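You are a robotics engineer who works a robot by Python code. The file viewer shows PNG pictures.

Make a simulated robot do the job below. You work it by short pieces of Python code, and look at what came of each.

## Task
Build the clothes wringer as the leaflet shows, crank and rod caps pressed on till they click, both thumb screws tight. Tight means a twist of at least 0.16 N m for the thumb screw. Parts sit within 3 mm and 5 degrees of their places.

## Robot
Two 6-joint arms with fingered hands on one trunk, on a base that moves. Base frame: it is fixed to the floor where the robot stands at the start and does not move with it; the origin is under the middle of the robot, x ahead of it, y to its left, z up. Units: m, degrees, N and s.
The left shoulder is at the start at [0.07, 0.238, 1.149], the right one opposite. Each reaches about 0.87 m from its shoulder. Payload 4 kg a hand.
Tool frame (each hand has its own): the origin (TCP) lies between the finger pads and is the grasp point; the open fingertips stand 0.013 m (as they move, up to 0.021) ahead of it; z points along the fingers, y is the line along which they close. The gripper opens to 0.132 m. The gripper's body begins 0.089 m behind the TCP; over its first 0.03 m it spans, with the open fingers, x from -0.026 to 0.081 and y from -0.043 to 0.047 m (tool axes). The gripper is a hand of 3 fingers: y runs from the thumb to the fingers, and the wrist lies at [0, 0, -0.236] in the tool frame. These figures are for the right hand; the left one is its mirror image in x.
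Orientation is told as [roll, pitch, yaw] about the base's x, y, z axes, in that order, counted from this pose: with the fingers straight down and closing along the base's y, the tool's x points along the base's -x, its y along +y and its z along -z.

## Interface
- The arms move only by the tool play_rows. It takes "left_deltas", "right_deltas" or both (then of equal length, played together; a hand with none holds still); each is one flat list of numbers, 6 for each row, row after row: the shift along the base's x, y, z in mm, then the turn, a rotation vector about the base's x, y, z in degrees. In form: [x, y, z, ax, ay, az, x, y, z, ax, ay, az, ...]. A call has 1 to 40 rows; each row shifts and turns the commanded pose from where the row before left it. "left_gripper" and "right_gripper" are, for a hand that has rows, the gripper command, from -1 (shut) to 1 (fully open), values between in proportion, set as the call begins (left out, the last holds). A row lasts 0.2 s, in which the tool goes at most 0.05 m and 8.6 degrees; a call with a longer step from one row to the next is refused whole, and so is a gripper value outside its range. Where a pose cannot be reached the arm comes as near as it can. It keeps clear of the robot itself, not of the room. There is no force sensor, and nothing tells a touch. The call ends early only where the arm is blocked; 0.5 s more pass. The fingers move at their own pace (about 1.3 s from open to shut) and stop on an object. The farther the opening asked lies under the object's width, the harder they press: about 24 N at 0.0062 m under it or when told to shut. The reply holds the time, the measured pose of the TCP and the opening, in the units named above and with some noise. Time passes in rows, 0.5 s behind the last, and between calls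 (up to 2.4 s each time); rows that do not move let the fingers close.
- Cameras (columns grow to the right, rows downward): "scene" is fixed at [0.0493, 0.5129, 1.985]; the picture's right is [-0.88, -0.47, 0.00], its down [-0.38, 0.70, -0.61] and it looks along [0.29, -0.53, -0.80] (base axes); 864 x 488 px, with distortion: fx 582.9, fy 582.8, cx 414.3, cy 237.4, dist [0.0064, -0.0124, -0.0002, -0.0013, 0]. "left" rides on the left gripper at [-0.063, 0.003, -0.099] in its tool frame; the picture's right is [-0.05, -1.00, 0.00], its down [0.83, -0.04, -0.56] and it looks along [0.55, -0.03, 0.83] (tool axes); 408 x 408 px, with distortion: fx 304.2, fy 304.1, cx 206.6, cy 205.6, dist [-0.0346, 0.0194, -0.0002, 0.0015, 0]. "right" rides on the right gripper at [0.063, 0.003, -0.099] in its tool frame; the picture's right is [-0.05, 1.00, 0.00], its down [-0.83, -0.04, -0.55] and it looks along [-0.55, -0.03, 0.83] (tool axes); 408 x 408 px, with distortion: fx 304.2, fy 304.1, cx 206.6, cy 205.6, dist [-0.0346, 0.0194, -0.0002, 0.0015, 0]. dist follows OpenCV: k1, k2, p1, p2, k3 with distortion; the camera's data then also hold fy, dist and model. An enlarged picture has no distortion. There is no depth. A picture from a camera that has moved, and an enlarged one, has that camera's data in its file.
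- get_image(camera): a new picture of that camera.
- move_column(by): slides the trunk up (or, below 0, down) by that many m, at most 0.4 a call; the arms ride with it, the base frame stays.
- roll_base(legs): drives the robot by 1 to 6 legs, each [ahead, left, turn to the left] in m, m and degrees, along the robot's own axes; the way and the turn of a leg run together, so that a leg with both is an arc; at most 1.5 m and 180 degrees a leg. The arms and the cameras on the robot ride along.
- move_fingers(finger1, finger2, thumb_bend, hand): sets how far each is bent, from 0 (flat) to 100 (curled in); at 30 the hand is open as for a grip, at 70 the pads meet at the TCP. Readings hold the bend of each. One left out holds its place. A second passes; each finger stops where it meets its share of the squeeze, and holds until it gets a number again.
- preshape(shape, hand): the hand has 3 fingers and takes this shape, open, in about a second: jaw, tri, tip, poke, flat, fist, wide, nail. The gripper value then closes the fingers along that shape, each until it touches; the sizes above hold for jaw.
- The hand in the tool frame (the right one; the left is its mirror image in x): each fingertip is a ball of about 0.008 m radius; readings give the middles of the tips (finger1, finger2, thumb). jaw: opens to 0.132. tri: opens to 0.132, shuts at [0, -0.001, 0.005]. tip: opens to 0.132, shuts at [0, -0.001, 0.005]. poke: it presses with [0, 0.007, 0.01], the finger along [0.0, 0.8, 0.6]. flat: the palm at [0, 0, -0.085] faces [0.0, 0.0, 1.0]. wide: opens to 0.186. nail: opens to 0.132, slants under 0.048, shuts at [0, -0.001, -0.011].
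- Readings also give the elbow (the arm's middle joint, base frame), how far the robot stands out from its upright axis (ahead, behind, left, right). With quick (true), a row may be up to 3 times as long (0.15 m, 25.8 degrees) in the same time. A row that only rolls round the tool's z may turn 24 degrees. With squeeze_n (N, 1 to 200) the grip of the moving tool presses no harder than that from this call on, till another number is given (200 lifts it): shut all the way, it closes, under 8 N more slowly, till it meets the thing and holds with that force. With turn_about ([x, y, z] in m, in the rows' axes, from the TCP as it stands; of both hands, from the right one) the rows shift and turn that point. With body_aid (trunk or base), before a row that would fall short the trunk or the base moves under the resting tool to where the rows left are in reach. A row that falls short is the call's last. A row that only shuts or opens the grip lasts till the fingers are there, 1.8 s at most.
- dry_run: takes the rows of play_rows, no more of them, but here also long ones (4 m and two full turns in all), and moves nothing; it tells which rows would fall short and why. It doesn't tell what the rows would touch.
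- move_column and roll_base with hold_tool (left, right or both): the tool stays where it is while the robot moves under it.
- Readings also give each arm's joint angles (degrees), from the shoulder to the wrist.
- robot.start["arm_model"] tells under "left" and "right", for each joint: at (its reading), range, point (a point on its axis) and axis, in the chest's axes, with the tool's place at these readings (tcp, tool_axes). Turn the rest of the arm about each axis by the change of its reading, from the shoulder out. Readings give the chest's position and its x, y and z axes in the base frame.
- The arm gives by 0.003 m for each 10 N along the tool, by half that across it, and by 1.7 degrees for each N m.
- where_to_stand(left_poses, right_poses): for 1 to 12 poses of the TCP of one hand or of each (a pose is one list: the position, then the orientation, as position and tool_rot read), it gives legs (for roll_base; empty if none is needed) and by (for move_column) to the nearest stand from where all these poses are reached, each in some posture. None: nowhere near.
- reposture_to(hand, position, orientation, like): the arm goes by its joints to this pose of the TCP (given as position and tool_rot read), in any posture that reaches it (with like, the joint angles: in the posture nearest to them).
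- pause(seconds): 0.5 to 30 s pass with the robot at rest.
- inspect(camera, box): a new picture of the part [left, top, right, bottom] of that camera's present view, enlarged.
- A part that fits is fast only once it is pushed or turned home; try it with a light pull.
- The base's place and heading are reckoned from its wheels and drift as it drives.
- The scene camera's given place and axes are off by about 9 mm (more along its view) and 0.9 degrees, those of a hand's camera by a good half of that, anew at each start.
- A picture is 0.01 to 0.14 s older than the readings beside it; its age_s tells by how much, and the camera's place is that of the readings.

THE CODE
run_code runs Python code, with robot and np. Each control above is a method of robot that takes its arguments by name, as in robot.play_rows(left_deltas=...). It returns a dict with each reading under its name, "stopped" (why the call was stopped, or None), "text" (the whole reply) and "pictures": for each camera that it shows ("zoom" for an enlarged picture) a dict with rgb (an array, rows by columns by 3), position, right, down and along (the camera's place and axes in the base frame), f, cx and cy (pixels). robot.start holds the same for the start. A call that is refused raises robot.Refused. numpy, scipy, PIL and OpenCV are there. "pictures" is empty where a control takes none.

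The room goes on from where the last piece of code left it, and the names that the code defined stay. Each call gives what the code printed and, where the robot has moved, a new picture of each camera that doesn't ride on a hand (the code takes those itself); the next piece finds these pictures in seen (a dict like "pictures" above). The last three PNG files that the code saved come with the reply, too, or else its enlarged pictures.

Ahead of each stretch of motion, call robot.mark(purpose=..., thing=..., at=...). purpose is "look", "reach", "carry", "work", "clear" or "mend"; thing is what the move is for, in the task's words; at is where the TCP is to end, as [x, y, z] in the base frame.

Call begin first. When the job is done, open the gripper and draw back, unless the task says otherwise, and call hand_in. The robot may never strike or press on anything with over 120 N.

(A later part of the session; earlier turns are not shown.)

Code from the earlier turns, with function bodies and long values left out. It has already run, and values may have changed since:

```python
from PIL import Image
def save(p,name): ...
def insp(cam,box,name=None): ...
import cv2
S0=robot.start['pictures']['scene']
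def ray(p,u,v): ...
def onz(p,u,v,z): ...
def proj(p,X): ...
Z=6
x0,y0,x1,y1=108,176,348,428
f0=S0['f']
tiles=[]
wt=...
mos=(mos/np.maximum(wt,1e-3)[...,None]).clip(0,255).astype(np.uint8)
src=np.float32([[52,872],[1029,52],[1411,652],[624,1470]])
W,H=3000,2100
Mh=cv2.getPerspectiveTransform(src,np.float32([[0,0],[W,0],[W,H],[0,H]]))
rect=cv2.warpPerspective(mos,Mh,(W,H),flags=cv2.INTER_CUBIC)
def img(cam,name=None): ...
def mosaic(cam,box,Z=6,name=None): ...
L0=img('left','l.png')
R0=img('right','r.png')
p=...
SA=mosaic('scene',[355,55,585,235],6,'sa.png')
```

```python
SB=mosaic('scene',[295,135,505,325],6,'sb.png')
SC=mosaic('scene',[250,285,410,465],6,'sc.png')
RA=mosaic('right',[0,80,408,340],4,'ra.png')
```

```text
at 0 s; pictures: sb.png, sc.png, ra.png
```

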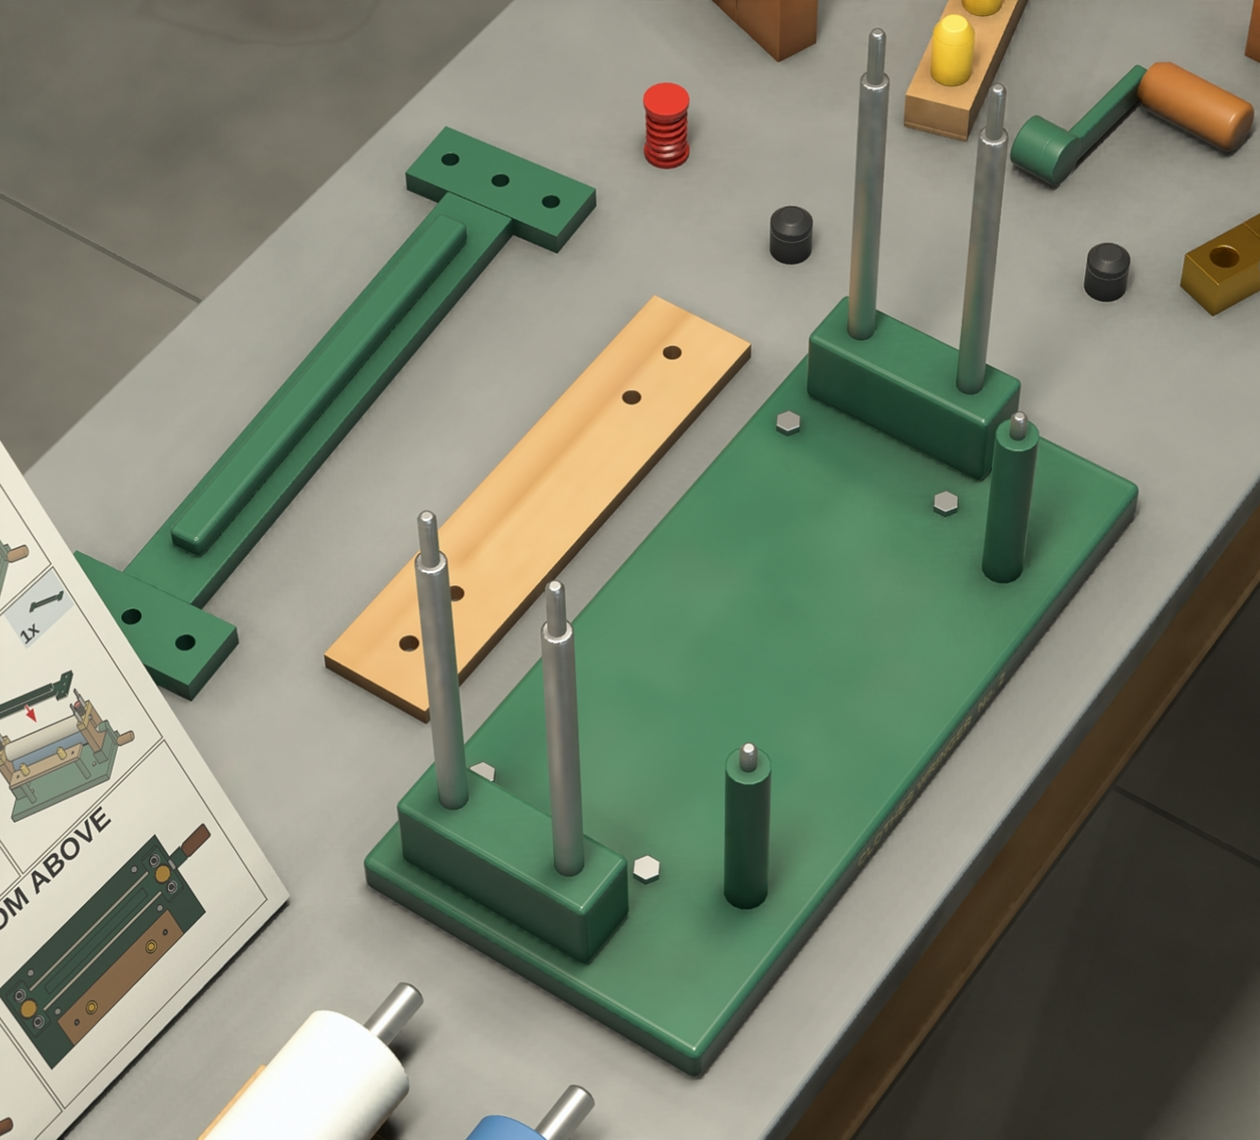

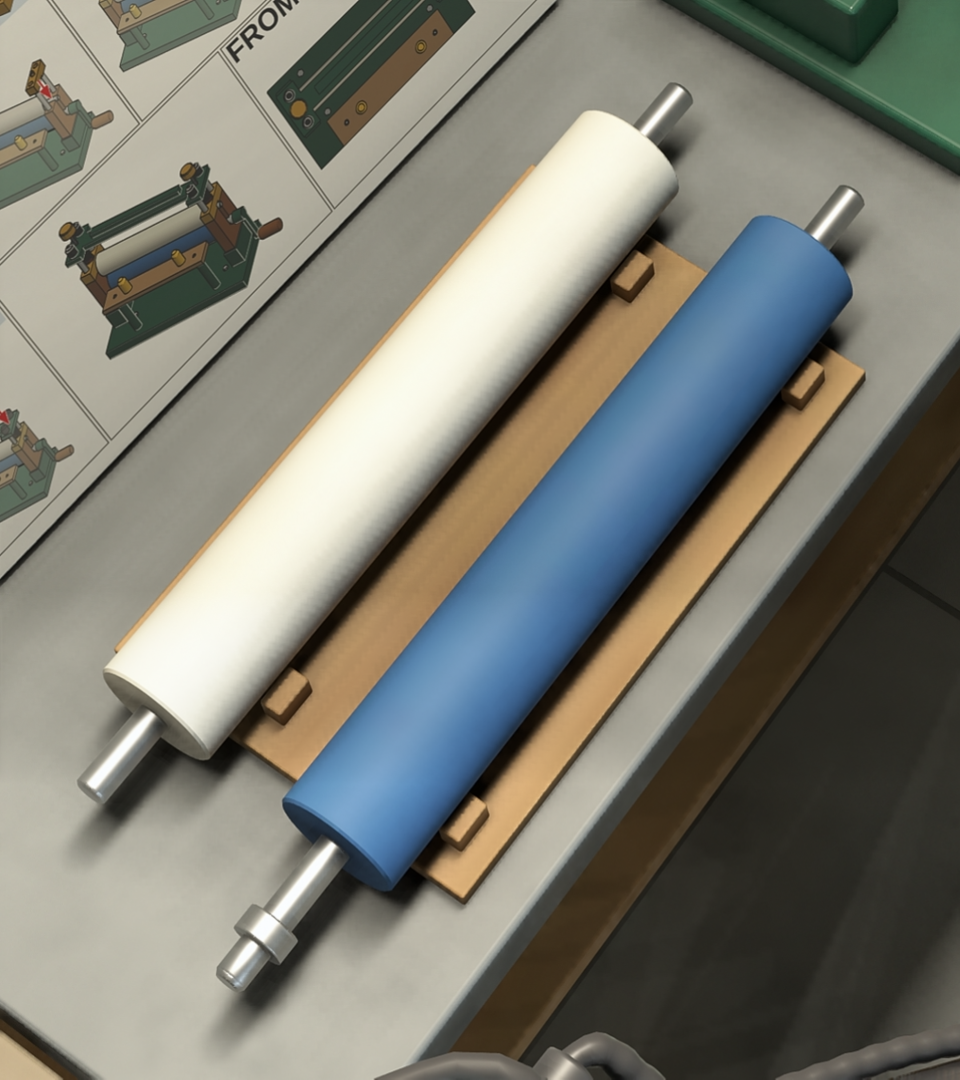

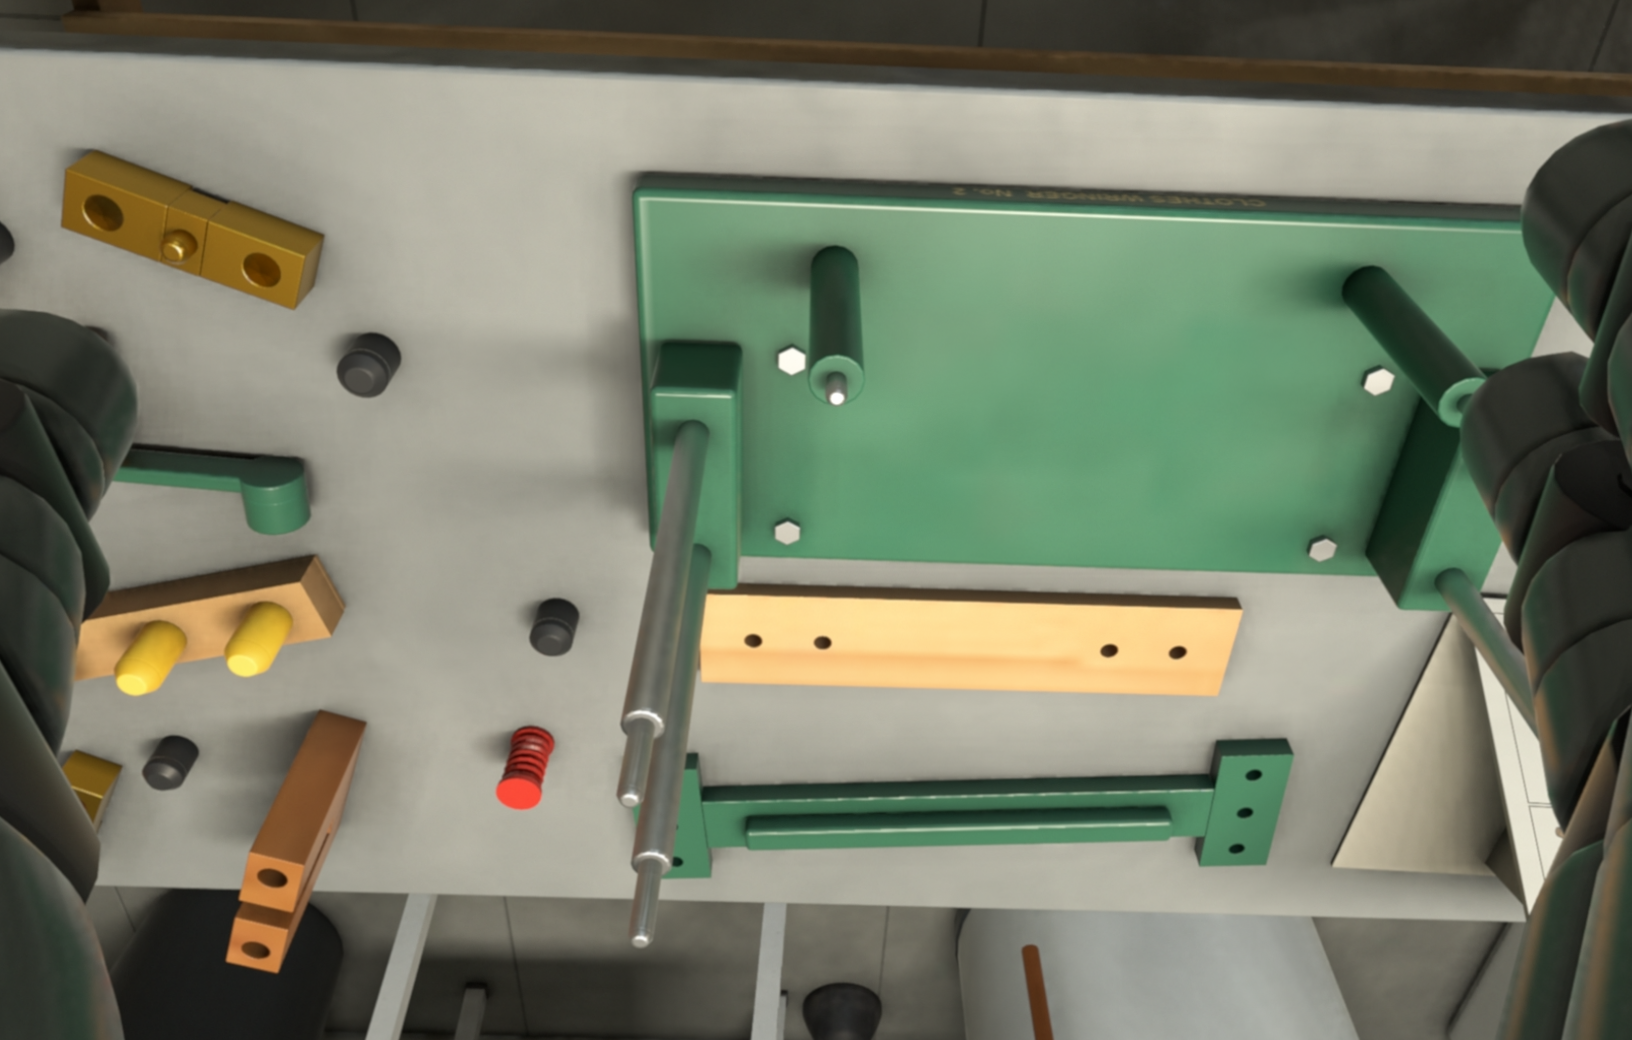

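```python
np.set_printoptions(precision=4,suppress=True,linewidth=160)
def tri(obs):
    A=np.zeros((3,3));b=np.zeros(3);rs=[]
    for p,u,v in obs:
        o,d=ray(p,u,v);M=np.eye(3)-np.outer(d,d);A+=M;b+=M@o;rs.append((o,M))
    X=np.linalg.solve(A,b)
    return X,[round(float(np.linalg.norm(M@(X-o))*1000),2) for o,M in rs]
F={'tipRB':((877,34),(640,940)),'tipRF':((998,89),(629,799)),'shRB':((875,80),(652,862)),'shRF':((993,136),(642,721)),
'pinR':((1019,416),(836,397)),'hexRB':((788,421),(787,532)),'hexRF':((946,501),(791,360)),'hexLF':((646,867),(1378,381)),'hexLB':((483,771),(1322,549)),
'bh1':((672,352),(753,640)),'bh2':((632,397),(822,642)),'bh3':((456,593),(1109,650)),'bh4':((409,643),(1178,652)),
'tbLF':((185,642),(1254,775)),'tbLM':((131,616),(1245,812)),'tbRB':((450,159),(677,861)),'spr1':((666,99),(519,793)),'cap1':((791,215),(553,639)),'cap2':((1108,252),(363,376))}
for k,(a,b) in F.items(): print(k,*tri([(SB,*a),(RA,*b)]))
F2={'blk1a':((354,315),(256,950)),'blk1b':((423,378),(272,877)),'peg1':((593,503),(243,662)),'peg2':((624,433),(134,682)),'pb2a':((864,737),(261,270)),'cap3':((488,379),(164,772))}
for k,(a,b) in F2.items(): print(k,*tri([(SA,*a),(RA,*b)]))
import inspect as _i
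print([m for m in dir(robot) if not m.startswith('_')])
```

```text
tipRB [ 0.484  -0.4304  1.0081] [0.61, 0.61]
tipRF [ 0.428  -0.4257  1.0075] [0.65, 0.65]
shRB [ 0.4839 -0.4307  0.9815] [0.06, 0.06]
shRF [ 0.4284 -0.4265  0.9795] [0.05, 0.05]
pinR [ 0.3825 -0.3711  0.8866] [1.65, 1.65]
hexRB [ 0.5024 -0.3982  0.7883] [1.76, 1.76]
hexRF [ 0.4194 -0.3908  0.7878] [2.15, 2.15]
hexLF [ 0.4393 -0.1568  0.7928] [3.77, 3.77]
hexLB [ 0.5213 -0.1652  0.7936] [3.84, 3.84]
bh1 [ 0.5741 -0.4201  0.7748] [1.62, 1.62]
bh2 [ 0.5766 -0.387   0.7753] [1.76, 1.76]
bh3 [ 0.587  -0.2497  0.7781] [2.79, 2.79]
bh4 [ 0.5904 -0.2166  0.7781] [3.23, 3.23]
tbLF [ 0.6739 -0.1694  0.7806] [3.61, 3.61]
tbLM [ 0.7023 -0.1701  0.7801] [3.83, 3.83]
tbRB [ 0.7262 -0.4748  0.7784] [1.6, 1.6]
spr1 [ 0.6442 -0.5411  0.8008] [0.43, 0.43]
cap1 [ 0.561  -0.5132  0.7853] [2.29, 2.29]
cap2 [ 0.4215 -0.5679  0.7803] [1.7, 1.7]
blk1a [ 0.6835 -0.6627  0.8579] [0.89, 0.89]
blk1b [ 0.6338 -0.6404  0.8559] [1.01, 1.01]
peg1 [ 0.5415 -0.6421  0.8135] [0.47, 0.47]
peg2 [ 0.5497 -0.6938  0.8144] [0.98, 0.98]
pb2a [ 0.3754 -0.5987  0.7728] [0.49, 0.49]
cap3 [ 0.6423 -0.7305  0.7802] [0.55, 0.55]
['Refused', 'start']
at 0 s; pictures: none, as the robot has not moved
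```

```python
import time, os
print(os.cpu_count())
r=robot.get_image(camera='right'); print(r.keys()); print(r['text'])
ps=[img('right') for i in range(12)]
for k in ['position','right','down','along']: print(k,np.mean([p[k] for p in ps],0),np.std([p[k] for p in ps],0))
r=robot.inspect(camera='right',box=[100,100,168,168]); print(r.keys(), r['text']); print({k:v for k,v in r['pictures']['zoom'].items() if k!='rgb'}, r['pictures']['zoom']['rgb'].shape)
r=robot.dry_run(right_deltas=[0,0,10,0,0,0]); print(r)
t=time.time(); img('right'); print(time.time()-t); t=time.time(); insp('right',[100,100,168,168]); print(time.time()-t)
RF=mosaic('right',[0,0,408,408],3,'rf.png')
```

```text
2
dict_keys(['stopped', 'text', 'taken', 'pictures'])
taken
position [ 0.1961 -0.3627  1.2245] [0. 0. 0.]
right [ 0.0506  0.9987 -0.0049] [0. 0. 0.]
down [ 0.8318 -0.0395  0.5536] [0. 0. 0.]
along [ 0.5528 -0.0321 -0.8327] [0. 0. 0.]
dict_keys(['stopped', 'text', '5.91 times; it has an f, cx and cy of its own', 'pictures']) 5.91 times; it has an f, cx and cy of its own
{'position': array([ 0.1961, -0.3627,  1.2245]), 'right': array([ 0.0506,  0.9987, -0.0049]), 'down': array([ 0.8318, -0.0395,  0.5536]), 'along': array([ 0.5528, -0.0321, -0.8327]), 'f': 1799.3, 'cx': 636.4, 'cy': 630.1, 'age_s': 0.125} (408, 408, 3)
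{'stopped': None, 'text': 'every row is in reach\nright fingertips at the last pose, as now bent (base frame): [[0.245, -0.292, 1.131], [0.269, -0.292, 1.131], [0.257, -0.441, 1.132]]', 'every row is in reach': '', 'right fingertips at the last pose, as now bent (base frame)': [[0.245, -0.292, 1.131], [0.269, -0.292, 1.131], [0.257, -0.441, 1.132]], 'pictures': {}}
0.42128705978393555
0.24868416786193848
at 0 s; pictures: scene, rf.png
```

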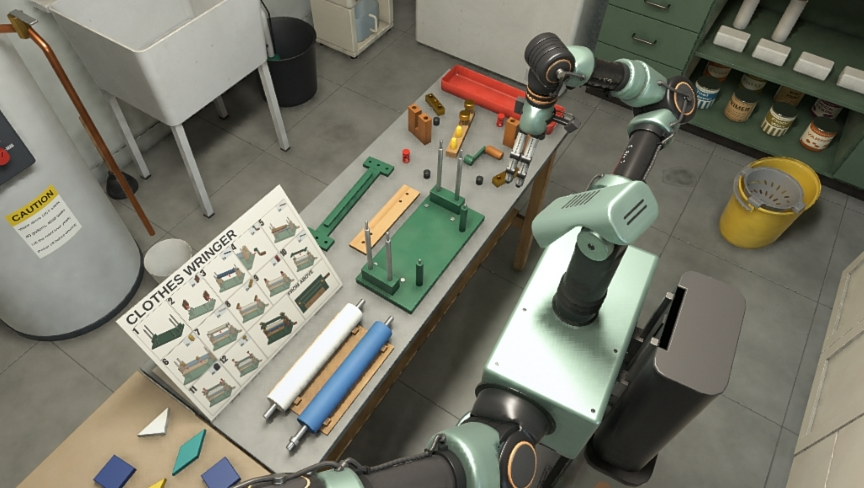

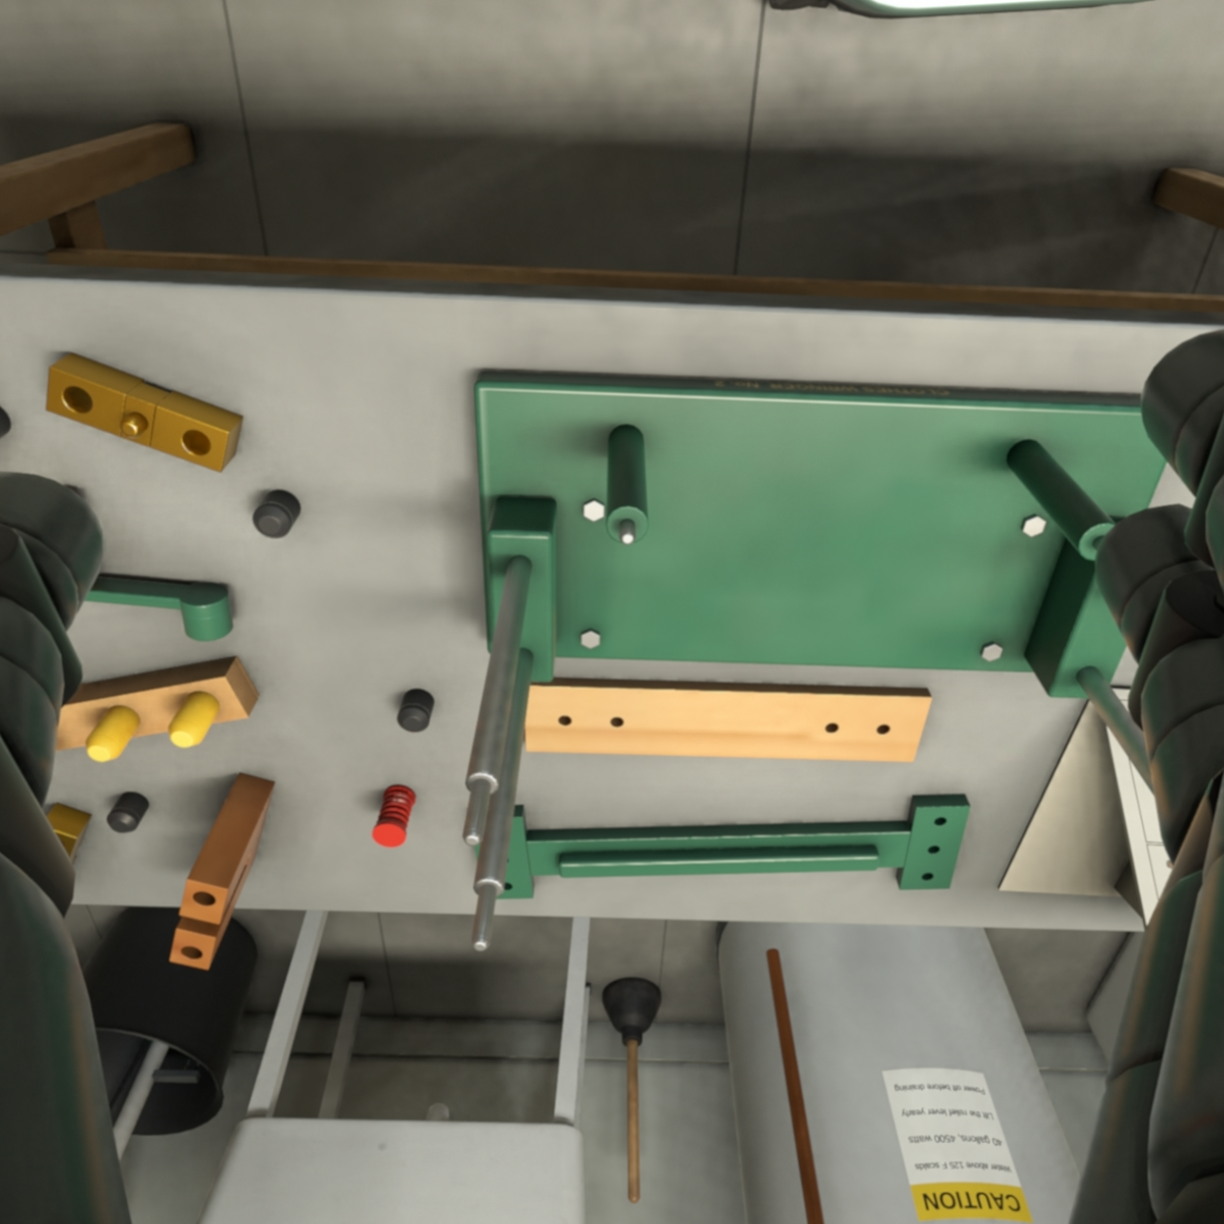

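```python
from scipy.spatial.transform import Rotation as Rot
from scipy.optimize import least_squares
def camR(p): 
    R=np.stack([p['right'],p['down'],p['along']],1); U,_,Vt=np.linalg.svd(R); return U@Vt
def withpose(p,R,t):
    q=dict(p); q['right'],q['down'],q['along']=R[:,0],R[:,1],R[:,2]; q['position']=np.array(t); return q
def adj(p,x):  # x: dt(3, m), rotvec(3, rad) in base axes
    return withpose(p,Rot.from_rotvec(x[3:6]).as_matrix()@camR(p),np.array(p['position'])+x[:3])
names=list(F)+list(F2)
OB=[(SB,)+F[k] for k in F]+[(SA,)+F2[k] for k in F2]
X0=np.array([tri([(o[0],*o[1]),(RA,*o[2])])[0] for o in OB])
ix={k:i for i,k in enumerate(names)}
def res(x):
    X=x[12:].reshape(-1,3); r=[]
    Rr=adj(RA,x[6:12]); ss={id(SB):adj(SB,x[:6]),id(SA):adj(SA,x[:6])}
    for o,P in zip(OB,X):
        r+=list(proj(ss[id(o[0])],P)-o[1])+list(proj(Rr,P)-o[2])
    r+=list(x[:3]/0.007)+list(x[3:6]/np.radians(0.6))+list(x[6:9]/0.003)+list(x[9:12]/np.radians(0.35))
    for g in (['hexRB','hexRF','hexLF','hexLB'],['bh1','bh2','bh3','bh4'],['tbLF','tbLM','tbRB'],['cap1','cap2','cap3'],['tipRB','tipRF'],['shRB','shRF'],['blk1a','blk1b'],['peg1','peg2']):
        z=np.array([X[ix[k],2] for k in g]); r+=list((z-z.mean())/0.0002)
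    for a,b in (('tipRB','shRB'),('tipRF','shRF')): r+=list((X[ix[a],:2]-X[ix[b],:2])/0.0002)
    return np.array(r)
s=least_squares(res,np.r_[np.zeros(12),X0.ravel()],x_scale=0.001)
print(s.cost,s.x[:3],np.degrees(s.x[3:6]),s.x[6:9],np.degrees(s.x[9:12]))
for k,P in zip(names,s.x[12:].reshape(-1,3)): print(k,P)
xs0=s.x[:6].copy(); xr0=s.x[6:12].copy()
SAc,SBc,SCc,RAc,RFc=adj(SA,xs0),adj(SB,xs0),adj(SC,xs0),adj(RA,xr0),adj(RF,xr0)
S0c=adj(S0,xs0)
print('table', tri([(SBc,1137,510),(RAc,640,175)]), tri([(SAc,604,619),(RAc,316,556)]))
print('base front',onz(RFc,1000,15,0.2),onz(RFc,1000,15,0.3))
print('legs',onz(RFc,190,140,0),onz(RFc,1160,190,0),onz(S0c,520,270,0))
print('bucket',onz(S0c,745,240,0),onz(S0c,770,185,0.28),'washer',onz(S0c,420,42,0),onz(S0c,520,85,0),'cab',onz(S0c,690,130,0))
print('base corners',onz(L0,300,200,0.25),onz(L0,325,235,0.25),onz(L0,340,135,0.25))
```

```text
36.518704347258385 [-0.0016 -0.0019  0.0018] [-0.2108  0.2997  0.2278] [ 0.0003  0.0004 -0.0003] [ 0.0418 -0.465  -0.1525]
tipRB [ 0.4785 -0.4292  1.016 ]
tipRF [ 0.4226 -0.4241  1.0161]
shRB [ 0.4785 -0.4292  0.9897]
shRF [ 0.4226 -0.4242  0.9896]
pinR [ 0.3779 -0.3703  0.8981]
hexRB [ 0.4962 -0.3966  0.8013]
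hexRF [ 0.4143 -0.3893  0.8013]
hexLF [ 0.4358 -0.1598  0.8012]
hexLB [ 0.5173 -0.1679  0.8013]
bh1 [ 0.5673 -0.4182  0.7874]
bh2 [ 0.57   -0.3858  0.7874]
bh3 [ 0.5817 -0.2512  0.7874]
bh4 [ 0.5851 -0.2184  0.7874]
tbLF [ 0.6685 -0.1717  0.789 ]
tbLM [ 0.6964 -0.1722  0.789 ]
tbRB [ 0.7189 -0.4728  0.7891]
spr1 [ 0.6361 -0.5368  0.8137]
cap1 [ 0.5536 -0.509   0.7991]
cap2 [ 0.4144 -0.5593  0.7992]
blk1a [ 0.6764 -0.6579  0.8684]
blk1b [ 0.6256 -0.6342  0.8684]
peg1 [ 0.5323 -0.6327  0.8305]
peg2 [ 0.541  -0.6839  0.8305]
pb2a [ 0.3674 -0.5848  0.7988]
cap3 [ 0.6307 -0.7182  0.799 ]
table (array([ 0.3446, -0.4413,  0.7807]), [0.75, 0.75]) (array([ 0.5137, -0.6133,  0.7796]), [0.6, 0.6])
base front [ 0.2273 -0.0115  0.2   ] [ 0.2243 -0.0458  0.3   ]
legs [ 0.3081 -0.8887  0.    ] [0.4251 0.2851 0.    ] [ 0.2977 -0.886   0.    ]
bucket [-0.4918 -1.4967  0.    ] [-0.4558 -1.5484  0.28  ] washer [ 1.4052 -2.0811  0.    ] [ 0.7535 -1.9996 -0.    ] cab [-0.128  -2.0843 -0.    ]
base corners [-0.0601  0.2766  0.25  ] [-0.2241  0.1351  0.25  ] [0.2025 0.1996 0.25  ]
at 0 s; pictures: none, as the robot has not moved
```

```python
AM=robot.start['arm_model']
RD=np.diag([-1.,1,-1])
def R_of(rot): return Rot.from_euler('xyz',rot,degrees=True).as_matrix()@RD
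def rot_of(R): return Rot.from_matrix(R@RD).as_euler('xyz',degrees=True)
def Rz(a): return Rot.from_euler('z',a,degrees=True).as_matrix()
def Rx(a): return Rot.from_euler('x',a,degrees=True).as_matrix()
def Ry(a): return Rot.from_euler('y',a,degrees=True).as_matrix()
def rod(ax,a):
    K=np.array([[0,-ax[2],ax[1]],[ax[2],0,-ax[0]],[-ax[1],ax[0],0]]); return np.eye(3)+np.sin(a)*K+(1-np.cos(a))*K@K
KM={}
for h in ('left','right'):
    m=AM[h]; ax=np.array(m['axis'],float); n=np.linalg.norm(ax,axis=1); ax[n>0]/=n[n>0,None]
    Rt=np.array(m['tool_axes']).T; U,_,Vt=np.linalg.svd(Rt)
    KM[h]=dict(ax=ax,pt=np.array(m['point']),at=np.array(m['at']),rng=np.array(m['range']),tcp=np.array(m['tcp']),Rt=U@Vt)
JJ=[0,1,3,4,5,6]
def fk(h,q,full=False):
    m=KM[h];R=np.eye(3);t=np.zeros(3);pts=[];axs=[]
    for j in JJ:
        pts.append(R@m['pt'][j]+t);axs.append(R@m['ax'][j])
        Rj=rod(m['ax'][j],np.radians(q[j]-m['at'][j])); tj=m['pt'][j]-Rj@m['pt'][j]
        t=R@tj+t;R=R@Rj
    p=R@m['tcp']+t;Rt=R@m['Rt']
    return (p,Rt,np.array(pts),np.array(axs)) if full else (p,Rt)
def ik(h,p,R,q0,lim=True,it=60):
    q=np.array(q0,float);rg=KM[h]['rng']
    for i in range(it):
        pc,Rc,pts,axs=fk(h,q,True)
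        e=np.r_[p-pc,0.25*Rot.from_matrix(R@Rc.T).as_rotvec()]
        if np.linalg.norm(e)<1e-5: break
        J=np.vstack([np.cross(axs,pc-pts).T,0.25*axs.T])
        dq=J.T@np.linalg.solve(J@J.T+1e-4*np.eye(6),e); mx=np.abs(dq).max()
        if mx>0.3: dq*=0.3/mx
        q[JJ]+=np.degrees(dq)
        if lim: q=np.clip(q,rg[:,0],rg[:,1])
    return q,np.linalg.norm(e)
def margin(h,q):
    rg=KM[h]['rng']; return np.minimum(q-rg[:,0],rg[:,1]-q)[JJ]
# map
def zz(p,u,v,z): return onz(p,u,v,z)
for k,(p,u,v,z) in dict(tipLB=(SBc,427,515,1.016),tipLF=(SBc,555,586,1.016),pinL=(SBc,749,747,0.898),blk2=(SAc,945,395,0.8684),spr2=(SAc,876,365,0.8137),scr1=(SAc,657,347,0.855),scr2=(SAc,686,281,0.855),
  pb1a=(SAc,454,249,0.7988),pb1b=(SAc,507,311,0.7988),hub=(SAc,680,625,0.793),hdl=(SAc,835,585,0.792),wR=(SCc,680,92,0.81),wL=(SCc,92,792,0.81),bR=(SCc,850,195,0.81),bL=(SCc,232,978,0.81),
  c1=(SBc,367,862,0.798),c2=(SBc,697,1052,0.798),c3=(SBc,1137,490,0.798),leaf1=(SBc,289,903,0.78)).items(): print(k,zz(p,u,v,z))
print('leaflet',onz(S0c,212,421,0.78),tri([(S0c,279.5,184.6),(RAc,1482,598)]))
print('pedestal', tri([(SBc,862,330),(RAc,697,556)]),tri([(SBc,970,384),(RAc,692,432)]),'post top',tri([(SBc,1017,436),(RAc,836,380)]))
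for h in ('left','right'):
    p,R,pts,axs=fk(h,KM[h]['at'],True); print(h,np.linalg.norm(pts[2]-pts[1]),np.linalg.norm(pts[4]-pts[2]))
```

```text
tipLB [ 0.507 -0.131  1.016]
tipLF [ 0.451  -0.1253  1.016 ]
pinL [ 0.3965 -0.1712  0.898 ]
blk2 [ 0.4027 -0.7425  0.8684]
spr2 [ 0.4591 -0.8077  0.8137]
scr1 [ 0.5432 -0.7217  0.855 ]
scr2 [ 0.5518 -0.773   0.855 ]
pb1a [ 0.6941 -0.801   0.7988]
pb1b [ 0.6475 -0.7706  0.7988]
hub [ 0.4744 -0.6141  0.793 ]
hdl [ 0.4207 -0.6759  0.792 ]
wR [ 0.4854 -0.0596  0.81  ]
wL [0.5158 0.2743 0.81  ]
bR [ 0.4044 -0.0518  0.81  ]
bL [0.4367 0.3026 0.81  ]
c1 [ 0.5372 -0.1092  0.798 ]
c2 [ 0.3776 -0.096   0.798 ]
c3 [ 0.3443 -0.4377  0.798 ]
leaf1 [ 0.5619 -0.0863  0.78  ]
leaflet [0.6198 0.3278 0.78  ] (array([ 0.6303, -0.1242,  0.9187]), [139.12, 139.12])
pedestal (array([ 0.478 , -0.4295,  0.8399]), [0.65, 0.65]) (array([ 0.423 , -0.4254,  0.838 ]), [0.37, 0.37]) post top (array([ 0.378 , -0.3702,  0.886 ]), [0.51, 0.51])
left 0.32190473746125575 0.3169036604395727
right 0.3219334869192704 0.31679714329520087
at 0 s; pictures: none, as the robot has not moved
```

```python
def Rtool(yaw,tilt=0,hand='right'):
    # tilt>0: the wrist leans towards the hand camera's side
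    s=1 if hand=='right' else -1
    return Rz(yaw)@RD@Ry(-s*tilt)
R=Rtool(90,35); print(R, 'wrist',R@[0,0,-0.236],'cam',R@[0.063,0,-0.099])
KP={'right':[('blk1',(0.651,-0.646,0.853),65,30),('blk2',(0.375,-0.74,0.853),85,30),('bLhi',(0.479,-0.128,1.11),84.5,30),('bLlo',(0.479,-0.128,0.911),84.5,30),('bRhi',(0.4505,-0.4267,1.11),84.5,30),
('crank',(0.474,-0.614,0.793),0,0),('crankP',(0.447,-0.46,0.878),90,0),('board',(0.576,-0.318,0.785),85,0),('boardP',(0.387,-0.271,0.89),85,0),('peg',(0.541,-0.684,0.82),85,0),('pegP',(0.394,-0.203,0.91),85,0),
('pb1',(0.671,-0.786,0.79),57,0),('pb2',(0.36,-0.612,0.79),150,0),('pbP',(0.479,-0.128,1.04),85,0),('spr1',(0.636,-0.537,0.8),0,0),('spr2',(0.459,-0.808,0.8),0,0),('top',(0.694,-0.323,0.79),90,0),('capP',(0.507,-0.131,1.05),0,0),('capP2',(0.4226,-0.424,1.05),0,0),('scrP',(0.479,-0.128,1.09),0,0),('scrP2',(0.45,-0.427,1.09),0,0)],
'left':[('blue',(0.42,0.11,0.81),-95,0),('blue2',(0.42,0.11,0.81),85,0),('white',(0.5,0.107,0.81),-95,0),('rollHi',(0.465,-0.277,1.06),-95,0),('rollLo',(0.465,-0.277,0.878),-95,0),('rollLo2',(0.465,-0.277,0.878),85,0),('top',(0.694,-0.323,0.79),-90,0)]}
def chest(b,p,R):
    Rb=Rz(b[2]); return Rb.T@(np.array(p)-[b[0],b[1],b[3]]),Rb.T@R
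seed={'right':np.array([10,70,0,90,-60,70,60.]),'left':np.array([10,70,0,90,60,-70,-60.])}
def evalb(b,show=False):
    out=[]
    for h in KP:
        for n,p,y,t in KP[h]:
            pc,Rc=chest(b,p,Rtool(y,t,h)); q,e=ik(h,pc,Rc,seed[h],lim=False)
            q=(q+180)%360-180
            m=margin(h,q); m[2]=min(m[2],q[3]-20); mm=m[:5].min() if e<1e-3 else -100
            out.append((mm,n))
            if show: print(h,n,np.round(q),round(e,4),round(mm),'elbow',Rz(b[2])@fk(h,q,True)[2][2]+[b[0],b[1],b[3]])
    return sorted(out)[:3]
for b in [(0.1,-0.33,-5,1.148),(0.1,-0.33,-5,1.25),(0.1,-0.33,-5,1.33),(0.05,-0.33,0,1.25),(0.1,-0.25,-10,1.25),(0.13,-0.3,-5,1.25)]: print(b,[(round(a),n) for a,n in evalb(b)])
evalb((0.1,-0.30,-5,1.25),True)
```

```text
[[-0.     -1.      0.    ]
 [-0.8192  0.      0.5736]
 [-0.5736  0.     -0.8192]] wrist [-0.     -0.1354  0.1933] cam [-0.     -0.1084  0.045 ]
(0.1, -0.33, -5, 1.148) [(-100, 'bLhi'), (-100, 'bLlo'), (-100, 'blk2')]
(0.1, -0.33, -5, 1.25) [(-100, 'bLhi'), (-100, 'bLlo'), (-100, 'blk2')]
(0.1, -0.33, -5, 1.33) [(-100, 'bLhi'), (-100, 'boardP'), (-100, 'capP2')]
(0.05, -0.33, 0, 1.25) [(-100, 'blk2'), (-100, 'boardP'), (-100, 'pegP')]
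(0.1, -0.25, -10, 1.25) [(-100, 'bLhi'), (-100, 'bLlo'), (-100, 'blue')]
(0.13, -0.3, -5, 1.25) [(-100, 'bLhi'), (-100, 'bLlo'), (-100, 'blk2')]
right blk1 [  27.   24.    0.   77. -129.   96.   20.] 0.0 19 elbow [ 0.2963 -0.6852  1.0033]
right blk2 [-43.  97.   0. 105. -60.  45.  -5.] 0.0418 -100 elbow [ 0.1666 -0.8643  1.2576]
right bLhi [ 23. -77.   0.  98. 130. 121.   5.] 0.0535 -100 elbow [ 0.231  -0.2374  1.194 ]
right bLlo [-26. -92.   0.  98. 120.  73. -19.] 0.0389 -100 elbow [ 0.2074 -0.2268  1.2491]
right bRhi [  35.  -12.    0.  135. -121.  156.   64.] 0.0 -41 elbow [ 0.3582 -0.4961  1.0121]
right crank [  -0.   11.    0.  113. -168.  113.   90.] 0.0 -4 elbow [ 0.1714 -0.6055  0.9356]
right crankP [ -5. -44.   0. 126. 132. 111. -31.] 0.0 -21 elbow [ 0.1782 -0.3228  1.0178]
right board [ 16. -38.   0.  77. 143.  95.   8.] 0.0 -15 elbow [ 0.2612 -0.3537  1.0165]
right boardP [-27. -89.   0. 111. 101.  71. -23.] 0.0907 -100 elbow [ 0.1988 -0.2258  1.2316]
right peg [  14.   20.    0.   98. -159.  112.    3.] 0.0 3 elbow [ 0.238  -0.6631  0.966 ]
right pegP [-23. -89.   0.  98.  96.  72.  -9.] 0.1068 -100 elbow [ 0.2005 -0.226   1.2343]
right pb1 [  47.   20.    0.   39. -167.   88.   13.] 0.0 -3 elbow [ 0.3784 -0.6714  1.0671]
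right pb2 [ -22.   22.    0.  131. -159.  106.  -50.] 0.0 5 elbow [ 0.0523 -0.6546  0.9637]
right pbP [ -1. -95.   0.  76.  85.  92.  14.] 0.0389 -100 elbow [ 0.2051 -0.2275  1.2773]
right spr1 [ 28.  -7.   0.  77. 174. 105.  86.] 0.0 -10 elbow [ 0.3241 -0.5211  0.9826]
right spr2 [-62. 129.   0.  98. -65.  24. 101.] 0.0 4 elbow [ 0.3173 -0.8073  1.3197]
right top [ 51. -26.   0.  29. 164.  83.  18.] 0.0 -3 elbow [ 0.4013 -0.4248  1.0924]
right capP [ 14. -84.   0.  72. 100. 102. 103.] 0.0 -61 elbow [ 0.2113 -0.2284  1.2274]
right capP2 [ 11. -83.   0. 133.  88. 104.  41.] 0.0182 -100 elbow [ 0.2113 -0.2293  1.2175]
right scrP [ 23. -83.   0.  75. 103. 112. 101.] 0.0269 -100 elbow [ 0.2179 -0.23    1.2259]
right scrP2 [   5. -109.    0.  128.   72.   82.   49.] 0.0 -86 elbow [ 0.1938 -0.2434  1.3584]
left blue [-34.  76.   0. 121.  62. -70.  31.] 0.0315 -100 elbow [0.1952 0.2415 1.168 ]
left blue2 [ -50.  102.    0.  122.   70.  -44. -137.] 0.0358 -100 elbow [0.2841 0.2372 1.2699]
left white [-14.  58.   0. 110.  56. -87.  17.] 0.0 28 elbow [0.1998 0.203  1.0796]
left rollHi [   3. -100.    0.  124. -100.  -89.  -33.] 0.0158 -100 elbow [ 0.1873 -0.3867  1.3058]
left rollLo [-15. -73.   0. 120. -68. -85. -28.] 0.0 -50 elbow [ 0.1665 -0.3757  1.1537]
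left rollLo2 [-15. -73.   0. 120. -68. -85. 152.] 0.0 -50 elbow [ 0.1665 -0.3759  1.1542]
left top [ 42. -22.   0.  46. -16. -91.  20.] 0.0 1 elbow [ 0.3998 -0.2077  1.051 ]
at 0 s; pictures: none, as the robot has not moved
```

```python
def pk1(w,u,v):
    u=u-w*(w@u);v=v-w*(w@v); return np.arctan2(w@np.cross(u,v),u@v)
def pk2(w1,w2,u,v): # R1 R2 u = v
    c=w1@w2; a=(c*(w2@u)-w1@v)/(c*c-1); b=(c*(w1@v)-w2@u)/(c*c-1); n=np.cross(w1,w2)
    g2=(u@u-a*a-b*b-2*a*b*c)/(n@n)
    if g2<0: return []
    out=[]
    for g in (np.sqrt(g2),-np.sqrt(g2)):
        z=a*w1+b*w2+g*n; out.append((pk1(w1,z,v),pk1(w2,u,z)))
    return out
def wrap(a): return (a+180)%360-180
def ikall(h,p,R):
    m=KM[h];ax=m['ax'];S=m['pt'][1];E=m['pt'][3];W0=m['pt'][5]
    W=p+R@(m['Rt'].T@(W0-m['tcp']))
    d=np.linalg.norm(W-S);w=ax[3];u=W0-E;v=S-E
    up=u-w*(w@u);vp=v-w*(w@v);d2=d*d-(w@(u-v))**2
    c=(up@up+vp@vp-d2)/(2*np.linalg.norm(up)*np.linalg.norm(vp))
    if abs(c)>1: return []
    t0=pk1(w,u,v);sol=[]
    for t4 in (t0+np.arccos(c),t0-np.arccos(c)):
        q4=wrap(m['at'][3]+np.degrees(t4))
        if q4<0: continue
        R4=rod(w,t4);W1=E+R4@u-S
        for t1,t2 in pk2(ax[0],ax[1],W1,W-S):
            Ra=rod(ax[0],t1)@rod(ax[1],t2)@R4; Rw=Ra.T@R@m['Rt'].T
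            for t5,t6 in pk2(ax[4],ax[5],ax[6],Rw@ax[6]):
                R7=(rod(ax[4],t5)@rod(ax[5],t6)).T@Rw; e=np.cross(ax[6],[1,0,0.]); t7=pk1(ax[6],e,R7@e)
                q=wrap(m['at']+np.degrees([t1,t2,0,t4,t5,t6,t7])); sol.append(q)
    return sol
def best(h,b,p,R,branch=True):
    pc,Rc=chest(b,p,R); bb=(-99,None)
    for q in ikall(h,pc,Rc):
        if branch and (q[5]<0)==(h=='right'): continue
        m=margin(h,q); m[2]=min(m[2],q[3]-12); mm=m[:5].min()
        if mm>bb[0]: bb=(mm,q)
    return bb
print(best('right',(0,0,0,1.148),(0.2561,-0.366,1.1264),RD))
import itertools
def stand_eval(bx,by,th,items,zs=(1.15,1.25,1.35,1.45)):
    return [max((best(h,(bx,by,th,z),p,Rtool(y,t,h))[0],z) for z in zs) for h,n,p,y,t in items]
IT=[('right',)+k for k in KP['right']]
t=time.time();resu=[]
for bx,by,th in itertools.product((0.0,0.06,0.12,0.18),(-0.3,-0.22,-0.14,-0.06,0.02),(-20,-10,0,10,20)):
    e=stand_eval(bx,by,th,IT); resu.append((sum(min(a,5) if a>-20 else -20 for a,z in e),bx,by,th,[(it[1],round(a)) for it,(a,z) in zip(IT,e) if a<4]))
for r in sorted(resu,reverse=True)[:12]: print(r)
print(time.time()-t)
```

```text
(np.float64(1.218453963665695), array([ 43.0392, 102.2151,   0.    , 132.18  , -51.2034, 113.7815, 135.8056]))
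(np.float64(-8.182981379197457), 0.0, -0.14, 10, [('bLhi', -1), ('board', -10), ('boardP', -2), ('pegP', 1), ('pb1', -99), ('pbP', -8), ('top', -12), ('capP', -4), ('scrP', -11)])
(np.float64(-20.771839922716083), 0.0, -0.22, 20, [('bLhi', -3), ('bLlo', 3), ('bRhi', -99), ('board', -8), ('boardP', 4), ('pegP', -1), ('pb1', -99), ('pbP', -6), ('top', -7), ('capP', -2), ('scrP', -9)])
(np.float64(-47.824903078107866), 0.0, -0.14, 20, [('bRhi', -99), ('boardP', -9), ('pegP', 0), ('pb1', -99), ('pbP', -2), ('top', 1), ('capP', -3), ('capP2', -99), ('scrP', -9), ('scrP2', -99)])
(np.float64(-60.01692672268345), 0.06, -0.22, 20, [('bLhi', -16), ('bLlo', -2), ('bRhi', -99), ('board', -10), ('boardP', 3), ('pegP', -11), ('pbP', -19), ('top', -5), ('capP', -13), ('capP2', 4), ('scrP', -24)])
(np.float64(-60.95052624605364), 0.06, -0.14, 20, [('bLhi', 1), ('bRhi', -99), ('boardP', -15), ('pegP', 1), ('pb1', -99), ('pbP', -7), ('top', 3), ('capP', -2), ('capP2', -99), ('scrP', -12), ('scrP2', -99)])
(np.float64(-61.324603284375115), 0.0, -0.06, 10, [('blk1', -99), ('bLhi', 2), ('bRhi', -99), ('board', 0), ('boardP', -3), ('pegP', -6), ('pb1', -99), ('pbP', -1), ('spr2', -99), ('top', -6), ('capP', -2), ('scrP', -9)])
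(np.float64(-66.83020143532843), 0.06, 0.02, 0, [('blk1', -99), ('blk2', -99), ('bLhi', -3), ('board', -1), ('boardP', 3), ('pegP', -10), ('pb1', -99), ('pbP', -1), ('spr2', -99), ('top', -8), ('capP', -3), ('scrP', -9)])
(np.float64(-67.48791106315548), 0.0, -0.3, 20, [('bLhi', -10), ('bLlo', -7), ('crankP', 3), ('board', -12), ('boardP', -2), ('pegP', -11), ('pbP', -12), ('top', -14), ('capP', -8), ('capP2', -9), ('scrP', -14), ('scrP2', -16)])
(np.float64(-68.10690640818484), 0.12, -0.06, 20, [('blk2', 3), ('bLhi', 1), ('bRhi', -99), ('boardP', 0), ('pegP', -10), ('pb1', -99), ('pbP', -2), ('spr2', -10), ('capP', -7), ('capP2', -99), ('scrP', -9), ('scrP2', -99)])
(np.float64(-76.27363082932044), 0.06, -0.06, 10, [('blk1', -99), ('bLhi', 0), ('bRhi', -99), ('boardP', -4), ('pegP', 2), ('pb1', -99), ('pbP', -5), ('top', -1), ('capP', -3), ('capP2', -99), ('scrP', -9), ('scrP2', -99)])
(np.float64(-76.84213552493165), 0.06, -0.06, 0, [('blk1', -99), ('bLhi', -8), ('board', -12), ('boardP', -6), ('pegP', 0), ('pb1', -99), ('pbP', -18), ('top', -14), ('capP', -13), ('scrP', -23)])
(np.float64(-77.63811713985586), 0.06, -0.14, 10, [('bLhi', -8), ('bLlo', 1), ('bRhi', -99), ('board', -11), ('boardP', 2), ('pegP', -7), ('pb1', -99), ('pbP', -21), ('top', -10), ('capP', -15), ('scrP', -26)])
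6.816066265106201
at 0 s; pictures: none, as the robot has not moved
```

```python
WC=np.array([0.4648,-0.2774,0.780]);WY=-5.45
def Wp(x,y,z): return WC+Rz(WY)@np.array([x,y,z])
must=[('right',n,Wp(*p),0,t) for n,p,t in [('capLF',(-.028,.15,.26),0),('capLB',(.028,.15,.26),0),('scrL',(0,.15,.30),0),('capRF',(-.028,-.15,.26),0),('scrR',(0,-.15,.30),0),('pbL',(0,.15,.15),0),('pegL',(-.078,.068,.13),0),('boardP',(-.078,0,.11),0),('topP',(0,0,.25),0),('pegR',(-.078,-.068,.13),0)]]
opt=[('right',n,p,y,t) for n,p,y,t in [('blk2',(0.375,-0.74,0.853),85,30),('blk1',(0.651,-0.646,0.853),65,30),('board',(0.576,-0.318,0.785),85,0),('top',(0.694,-0.323,0.79),90,0),('peg1',(0.532,-0.633,0.82),0,0),('peg2',(0.541,-0.684,0.82),0,0),('pb2',(0.36,-0.612,0.79),0,0),('pb1',(0.671,-0.786,0.79),0,0),('spr1',(0.636,-0.537,0.8),0,0),('spr2',(0.459,-0.808,0.8),0,0),('cap1',(0.554,-0.509,.79),0,0),('cap2',(0.414,-0.559,.79),0,0),('cap3',(0.631,-0.718,.79),0,0),('cap4',(0.37,-0.67,.79),0,0),('scr1',(0.543,-0.722,.85),0,0),('scr2',(0.552,-0.773,.85),0,0),('crank',(0.474,-0.614,0.793),0,0)]]
t=time.time();resu=[]
for bx,by,th,z in itertools.product((-0.1,-0.05,0.0,0.05,0.1),(-0.25,-0.2,-0.15,-0.1,-0.05,0,0.05),(-5,0,5,10,15,20,25,30),(1.15,1.25,1.35,1.45)):
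    m=[best(h,(bx,by,th,z),p,Rtool(y,tt,h))[0] for h,n,p,y,tt in must[:5]]
    if min(m)<0: continue
    e=stand_eval(bx,by,th,must+opt,(z,))
    resu.append((sum(a>0 for a,_ in e),round(min(m)),bx,by,th,z,[it[1] for it,(a,_) in zip(must+opt,e) if a<=0]))
for r in sorted(resu,reverse=True)[:15]: print(r)
print(time.time()-t)
```

```text
6.099048852920532
at 0 s; pictures: none, as the robot has not moved
```

```python
def best(h,b,p,R,branch=-1):
    pc,Rc=chest(b,p,R); bb=(-99,None)
    for q in ikall(h,pc,Rc):
        if branch and q[5]*branch<0: continue
        m=margin(h,q); m[2]=min(m[2],q[3]-12); mm=m[:5].min()
        if mm>bb[0]: bb=(mm,q)
    return bb
t=time.time();resu=[]
for bx,by,th,z in itertools.product((-0.1,-0.05,0.0,0.05,0.1),(-0.25,-0.2,-0.15,-0.1,-0.05,0,0.05),(-5,0,5,10,15,20,25,30),(1.15,1.25,1.35,1.45)):
    m=[best(h,(bx,by,th,z),p,Rtool(y,tt,h))[0] for h,n,p,y,tt in must[:5]]
    if min(m)<-6: continue
    e=stand_eval(bx,by,th,must+opt,(z,))
    resu.append((sum(a>0 for a,_ in e),round(min(m)),bx,by,th,z,[it[1] for it,(a,_) in zip(must+opt,e) if a<=0]))
for r in sorted(resu,reverse=True)[:15]: print(r)
# reach map for a vertical hand relative to the right shoulder
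for dz in (0.05,-0.05,-0.15,-0.3,-0.45):
    print('TCP z - shoulder z',dz)
    for fx in (0.55,0.5,0.45,0.4,0.35,0.3,0.25,0.2):
        print('%.2f'%fx,' '.join('%3d'%max(-9,best('right',(0,0,0,0),(0.068+fx,-0.238+ly,dz),RD)[0]) for ly in np.arange(0.2,-0.51,-0.05)))
```

```text
(np.int64(18), -5, -0.05, -0.25, 30, 1.45, ['scrL', 'topP', 'blk1', 'top', 'pb1', 'spr1', 'spr2', 'cap3', 'scr2'])
(np.int64(16), -2, -0.05, -0.25, 25, 1.45, ['capLF', 'scrL', 'topP', 'blk1', 'board', 'top', 'pb1', 'spr1', 'spr2', 'cap3', 'scr2'])
(np.int64(14), 1, -0.1, -0.2, 20, 1.45, ['blk2', 'blk1', 'board', 'top', 'peg1', 'peg2', 'pb1', 'spr1', 'spr2', 'cap1', 'cap3', 'scr1', 'scr2'])
(np.int64(14), -6, -0.05, -0.2, 25, 1.45, ['capLF', 'scrL', 'topP', 'blk2', 'blk1', 'top', 'peg2', 'pb1', 'spr1', 'spr2', 'cap3', 'scr1', 'scr2'])
(np.int64(13), 2, -0.1, -0.25, 25, 1.45, ['topP', 'blk2', 'blk1', 'board', 'top', 'peg1', 'peg2', 'pb1', 'spr1', 'spr2', 'cap1', 'cap3', 'scr1', 'scr2'])
(np.int64(13), 1, -0.1, -0.15, 15, 1.45, ['blk2', 'blk1', 'board', 'top', 'peg1', 'peg2', 'pb1', 'spr1', 'spr2', 'cap1', 'cap3', 'scr1', 'scr2', 'crank'])
(np.int64(13), -2, -0.05, -0.2, 20, 1.45, ['capLF', 'scrL', 'topP', 'blk2', 'blk1', 'board', 'top', 'peg2', 'pb1', 'spr1', 'spr2', 'cap3', 'scr1', 'scr2'])
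(np.int64(13), -2, -0.1, -0.25, 30, 1.45, ['scrL', 'topP', 'blk2', 'blk1', 'board', 'top', 'peg2', 'pb1', 'spr1', 'spr2', 'cap1', 'cap3', 'scr1', 'scr2'])
(np.int64(13), -5, -0.1, -0.25, 20, 1.45, ['scrR', 'blk2', 'blk1', 'board', 'top', 'peg1', 'peg2', 'pb1', 'spr1', 'spr2', 'cap1', 'cap3', 'scr1', 'scr2'])
(np.int64(13), -6, -0.05, -0.25, 20, 1.45, ['capLF', 'scrL', 'capRF', 'scrR', 'topP', 'blk1', 'board', 'top', 'peg2', 'pb1', 'spr1', 'spr2', 'cap3', 'scr2'])
(np.int64(12), 1, -0.1, -0.1, 10, 1.45, ['blk2', 'blk1', 'board', 'top', 'peg1', 'peg2', 'pb1', 'spr1', 'spr2', 'cap1', 'cap3', 'cap4', 'scr1', 'scr2', 'crank'])
(np.int64(12), -2, -0.1, -0.2, 25, 1.45, ['scrL', 'topP', 'blk2', 'blk1', 'board', 'top', 'peg1', 'peg2', 'pb1', 'spr1', 'spr2', 'cap1', 'cap3', 'scr1', 'scr2'])
(np.int64(12), -3, -0.1, -0.15, 20, 1.45, ['scrL', 'blk2', 'blk1', 'board', 'top', 'peg1', 'peg2', 'pb1', 'spr1', 'spr2', 'cap1', 'cap3', 'scr1', 'scr2', 'crank'])
(np.int64(12), -4, -0.1, -0.2, 15, 1.45, ['scrR', 'blk2', 'blk1', 'board', 'top', 'peg1', 'peg2', 'pb1', 'spr1', 'spr2', 'cap1', 'cap3', 'scr1', 'scr2', 'crank'])
(np.int64(11), -3, -0.05, -0.15, 15, 1.45, ['capLF', 'scrL', 'topP', 'blk2', 'blk1', 'board', 'top', 'peg1', 'peg2', 'pb1', 'spr1', 'spr2', 'cap1', 'cap3', 'scr1', 'scr2'])
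TCP z - shoulder z 0.05
0.55  -9  -7  -9  -9  -9  -9  -9  -7  -9  -9  -9  -9  -9  -9  -9
0.50  -9  -9  -9  -9  -9  -9  -9  -9  -9  -8  -9  -9  -9  -9  -9
0.45  -9  -9  -9  -9  -9  -9  -9  -9  -8  -4  -1   0  -9  -9  -9
0.40  -9  -9  -9  -9  -9  -9  -9  -9  -4   0   4   6   7  -9  -9
0.35  -9  -9  -9  -9  -9  -9  -9  -5   1   6  10  12  13   5  -9
0.30  -9  -9  -9  -9  -9  -9  -9   0   8  14  12  10   9   9  -9
0.25  -9  -9  -9  -9  -9  -9  -5   6  13   6   1   0   1   4   5
0.20  -9  -9  -9  -9  -9  -9   0  12   0  -9  -9  -9  -9  -6   0
TCP z - shoulder z -0.05
0.55  -9  -9  -9  -9  -9  -9  -9  -9  -9  -5  -9  -9  -9  -9  -9
0.50  -9  -9  -9  -9  -9  -9  -9  -9  -8  -4  -1   0  -9  -9  -9
0.45  -9  -9  -9  -9  -9  -9  -9  -9  -3   1   5   7   8  -9  -9
0.40  -9  -9  -9  -9  -9  -9  -9  -4   3   8  12  15  15  14  -9
0.35  -9  -9  -9  -9  -9  -9  -7   3  12  19  23  23  23  22   4
0.30  -9  -9  -9  -9  -9  -9   0  14  23  13   6   5   9  15  18
0.25  -9  -9  -9  -9  -9  -9  10  17  -9  -9  -9  -9  -9  -9   8
0.20  -9  -9  -9  -9  -9  -3   7  -9  -9  -9  -9  -9  -9  -9  -9
TCP z - shoulder z -0.15
0.55  -9  -9  -9  -9  -9  -9  -9  -9  -9  -5   3  -9  -9  -9  -9
0.50  -9  -9  -9  -9  -9  -9  -9  -9  -5  -1   2   4  -9  -9  -9
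0.45  -9  -9  -9  -9  -9  -9  -9  -6   0   5   9  11  12  -9  -9
0.40  -9  -9  -9  -9  -9  -9  -9   0   9  16  20  22  22  20  -9
0.35  -9  -9  -9  -9  -9  -9  -1  12  23  33  28  27  30  32  26
0.30  -9  -9  -9  -9  -9  -9  10  18  -9  -9  -9  -9  -9  -9  26
0.25  -9  -9  -9  -9  -9  -1   5  -9  -9  -9  -9  -9  -9  -9  -9
0.20  -9  -9  -9  -9  -9  -5  -9  -9  -9  -9  -9  -9  -9  -9  -9
TCP z - shoulder z -0.3
0.55   0   0  -2  -3  -3  -3  -2   0   3   8  16  -9  -9  -9  -9
0.50  -4  -6  -9  -9  -9  -9  -9  -6  -3   0   4  10  -9  -9  -9
0.45  -9  -9  -9  -9  -9  -9  -9  -5   1   6  10   8   9  -9  -9
0.40  -9  -9  -9  -9  -9  -9  -8   1  10  17  21  21  15  11  -9
0.35  -9  -9  -9  -9  -9  -9   0  13  25  35  42  40  33  22  14
0.30  -9  -9  -9  -9  -9  -9  12  17  -9  -9  -9  -9  -9  -9  29
0.25  -9  -9  -9  -9  -9   0   4  -9  -9  -9  -9  -9  -9  -9  -9
0.20  -9  -9  -9  -9  -9  -7  -9  -9  -9  -9  -9  -9  -9  -9  -9
TCP z - shoulder z -0.45
0.55   3   7  12  17  18  18  20  22  24  -9  -9  -9  -9  -9  -9
0.50   0   4  10  11  10  11  12  14  17  21  25  -9  -9  -9  -9
0.45  -5   0   7   6   5   6   8  10  14  17  21  25  -9  -9  -9
0.40  -9  -4   4   3   2   3   5   9  13  17  20  23  27  -9  -9
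0.35  -9  -9   0   1   0   1   5  11  16  21  25  27  28  30  -9
0.30  -9  -9  -6   2   0   2   8  16  25  33  38  40  38  35  25
0.25  -9  -9  -9   3   0   4  14  22  27  -9  -9  -9  -9  42  39
0.20  -9  -9  -9  -2   2   8  11  -9  -9  -9  -9  -9  -9  -9  27
at 0 s; pictures: none, as the robot has not moved
```

```python
t=time.time();resu=[]
ZS=(1.1,1.2,1.3,1.4,1.48)
for bx,by,th in itertools.product((-0.1,-0.05,0.0,0.05,0.1),(-0.3,-0.25,-0.2,-0.15,-0.1,-0.05,0,0.05),(-10,-5,0,5,10,15,20,25,30)):
    m=[best(h,(bx,by,th,1.48),p,Rtool(y,tt,h))[0] for h,n,p,y,tt in must[:3]]
    if min(m)<-3: continue
    e=stand_eval(bx,by,th,must+opt,ZS)
    resu.append((sum(a>0 for a,_ in e),round(min(m)),bx,by,th,[it[1] for it,(a,_) in zip(must+opt,e) if a<=0]))
for r in sorted(resu,reverse=True)[:15]: print(r)
print(time.time()-t)
```

```text
(np.int64(27), 2, -0.05, -0.3, 30, [])
(np.int64(26), 7, -0.1, -0.3, 30, ['pb1'])
(np.int64(26), 3, -0.1, -0.25, 30, ['pb1'])
(np.int64(26), 1, -0.05, -0.25, 25, ['pb1'])
(np.int64(26), 0, -0.05, -0.2, 20, ['pb1'])
(np.int64(25), 0, -0.05, -0.25, 30, ['scrL', 'pb1'])
(np.int64(25), -1, 0.0, -0.25, 30, ['capLF', 'scrL'])
(np.int64(25), -1, -0.05, -0.2, 25, ['scrL', 'pb1'])
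(np.int64(25), -3, -0.05, -0.3, 25, ['capLF', 'scrL'])
(np.int64(24), 6, -0.1, -0.25, 25, ['top', 'pb1', 'cap3'])
(np.int64(24), 3, -0.1, -0.3, 25, ['scrR', 'top', 'pb1'])
(np.int64(24), 0, -0.05, -0.15, 15, ['blk1', 'pb1', 'cap3'])
(np.int64(24), -2, 0.0, -0.2, 25, ['capLF', 'scrL', 'pb1'])
(np.int64(23), 5, -0.1, -0.2, 20, ['blk1', 'top', 'pb1', 'cap3'])
(np.int64(23), 2, -0.1, -0.2, 25, ['blk1', 'top', 'pb1', 'cap3'])
9.507906198501587
at 0 s; pictures: none, as the robot has not moved
```

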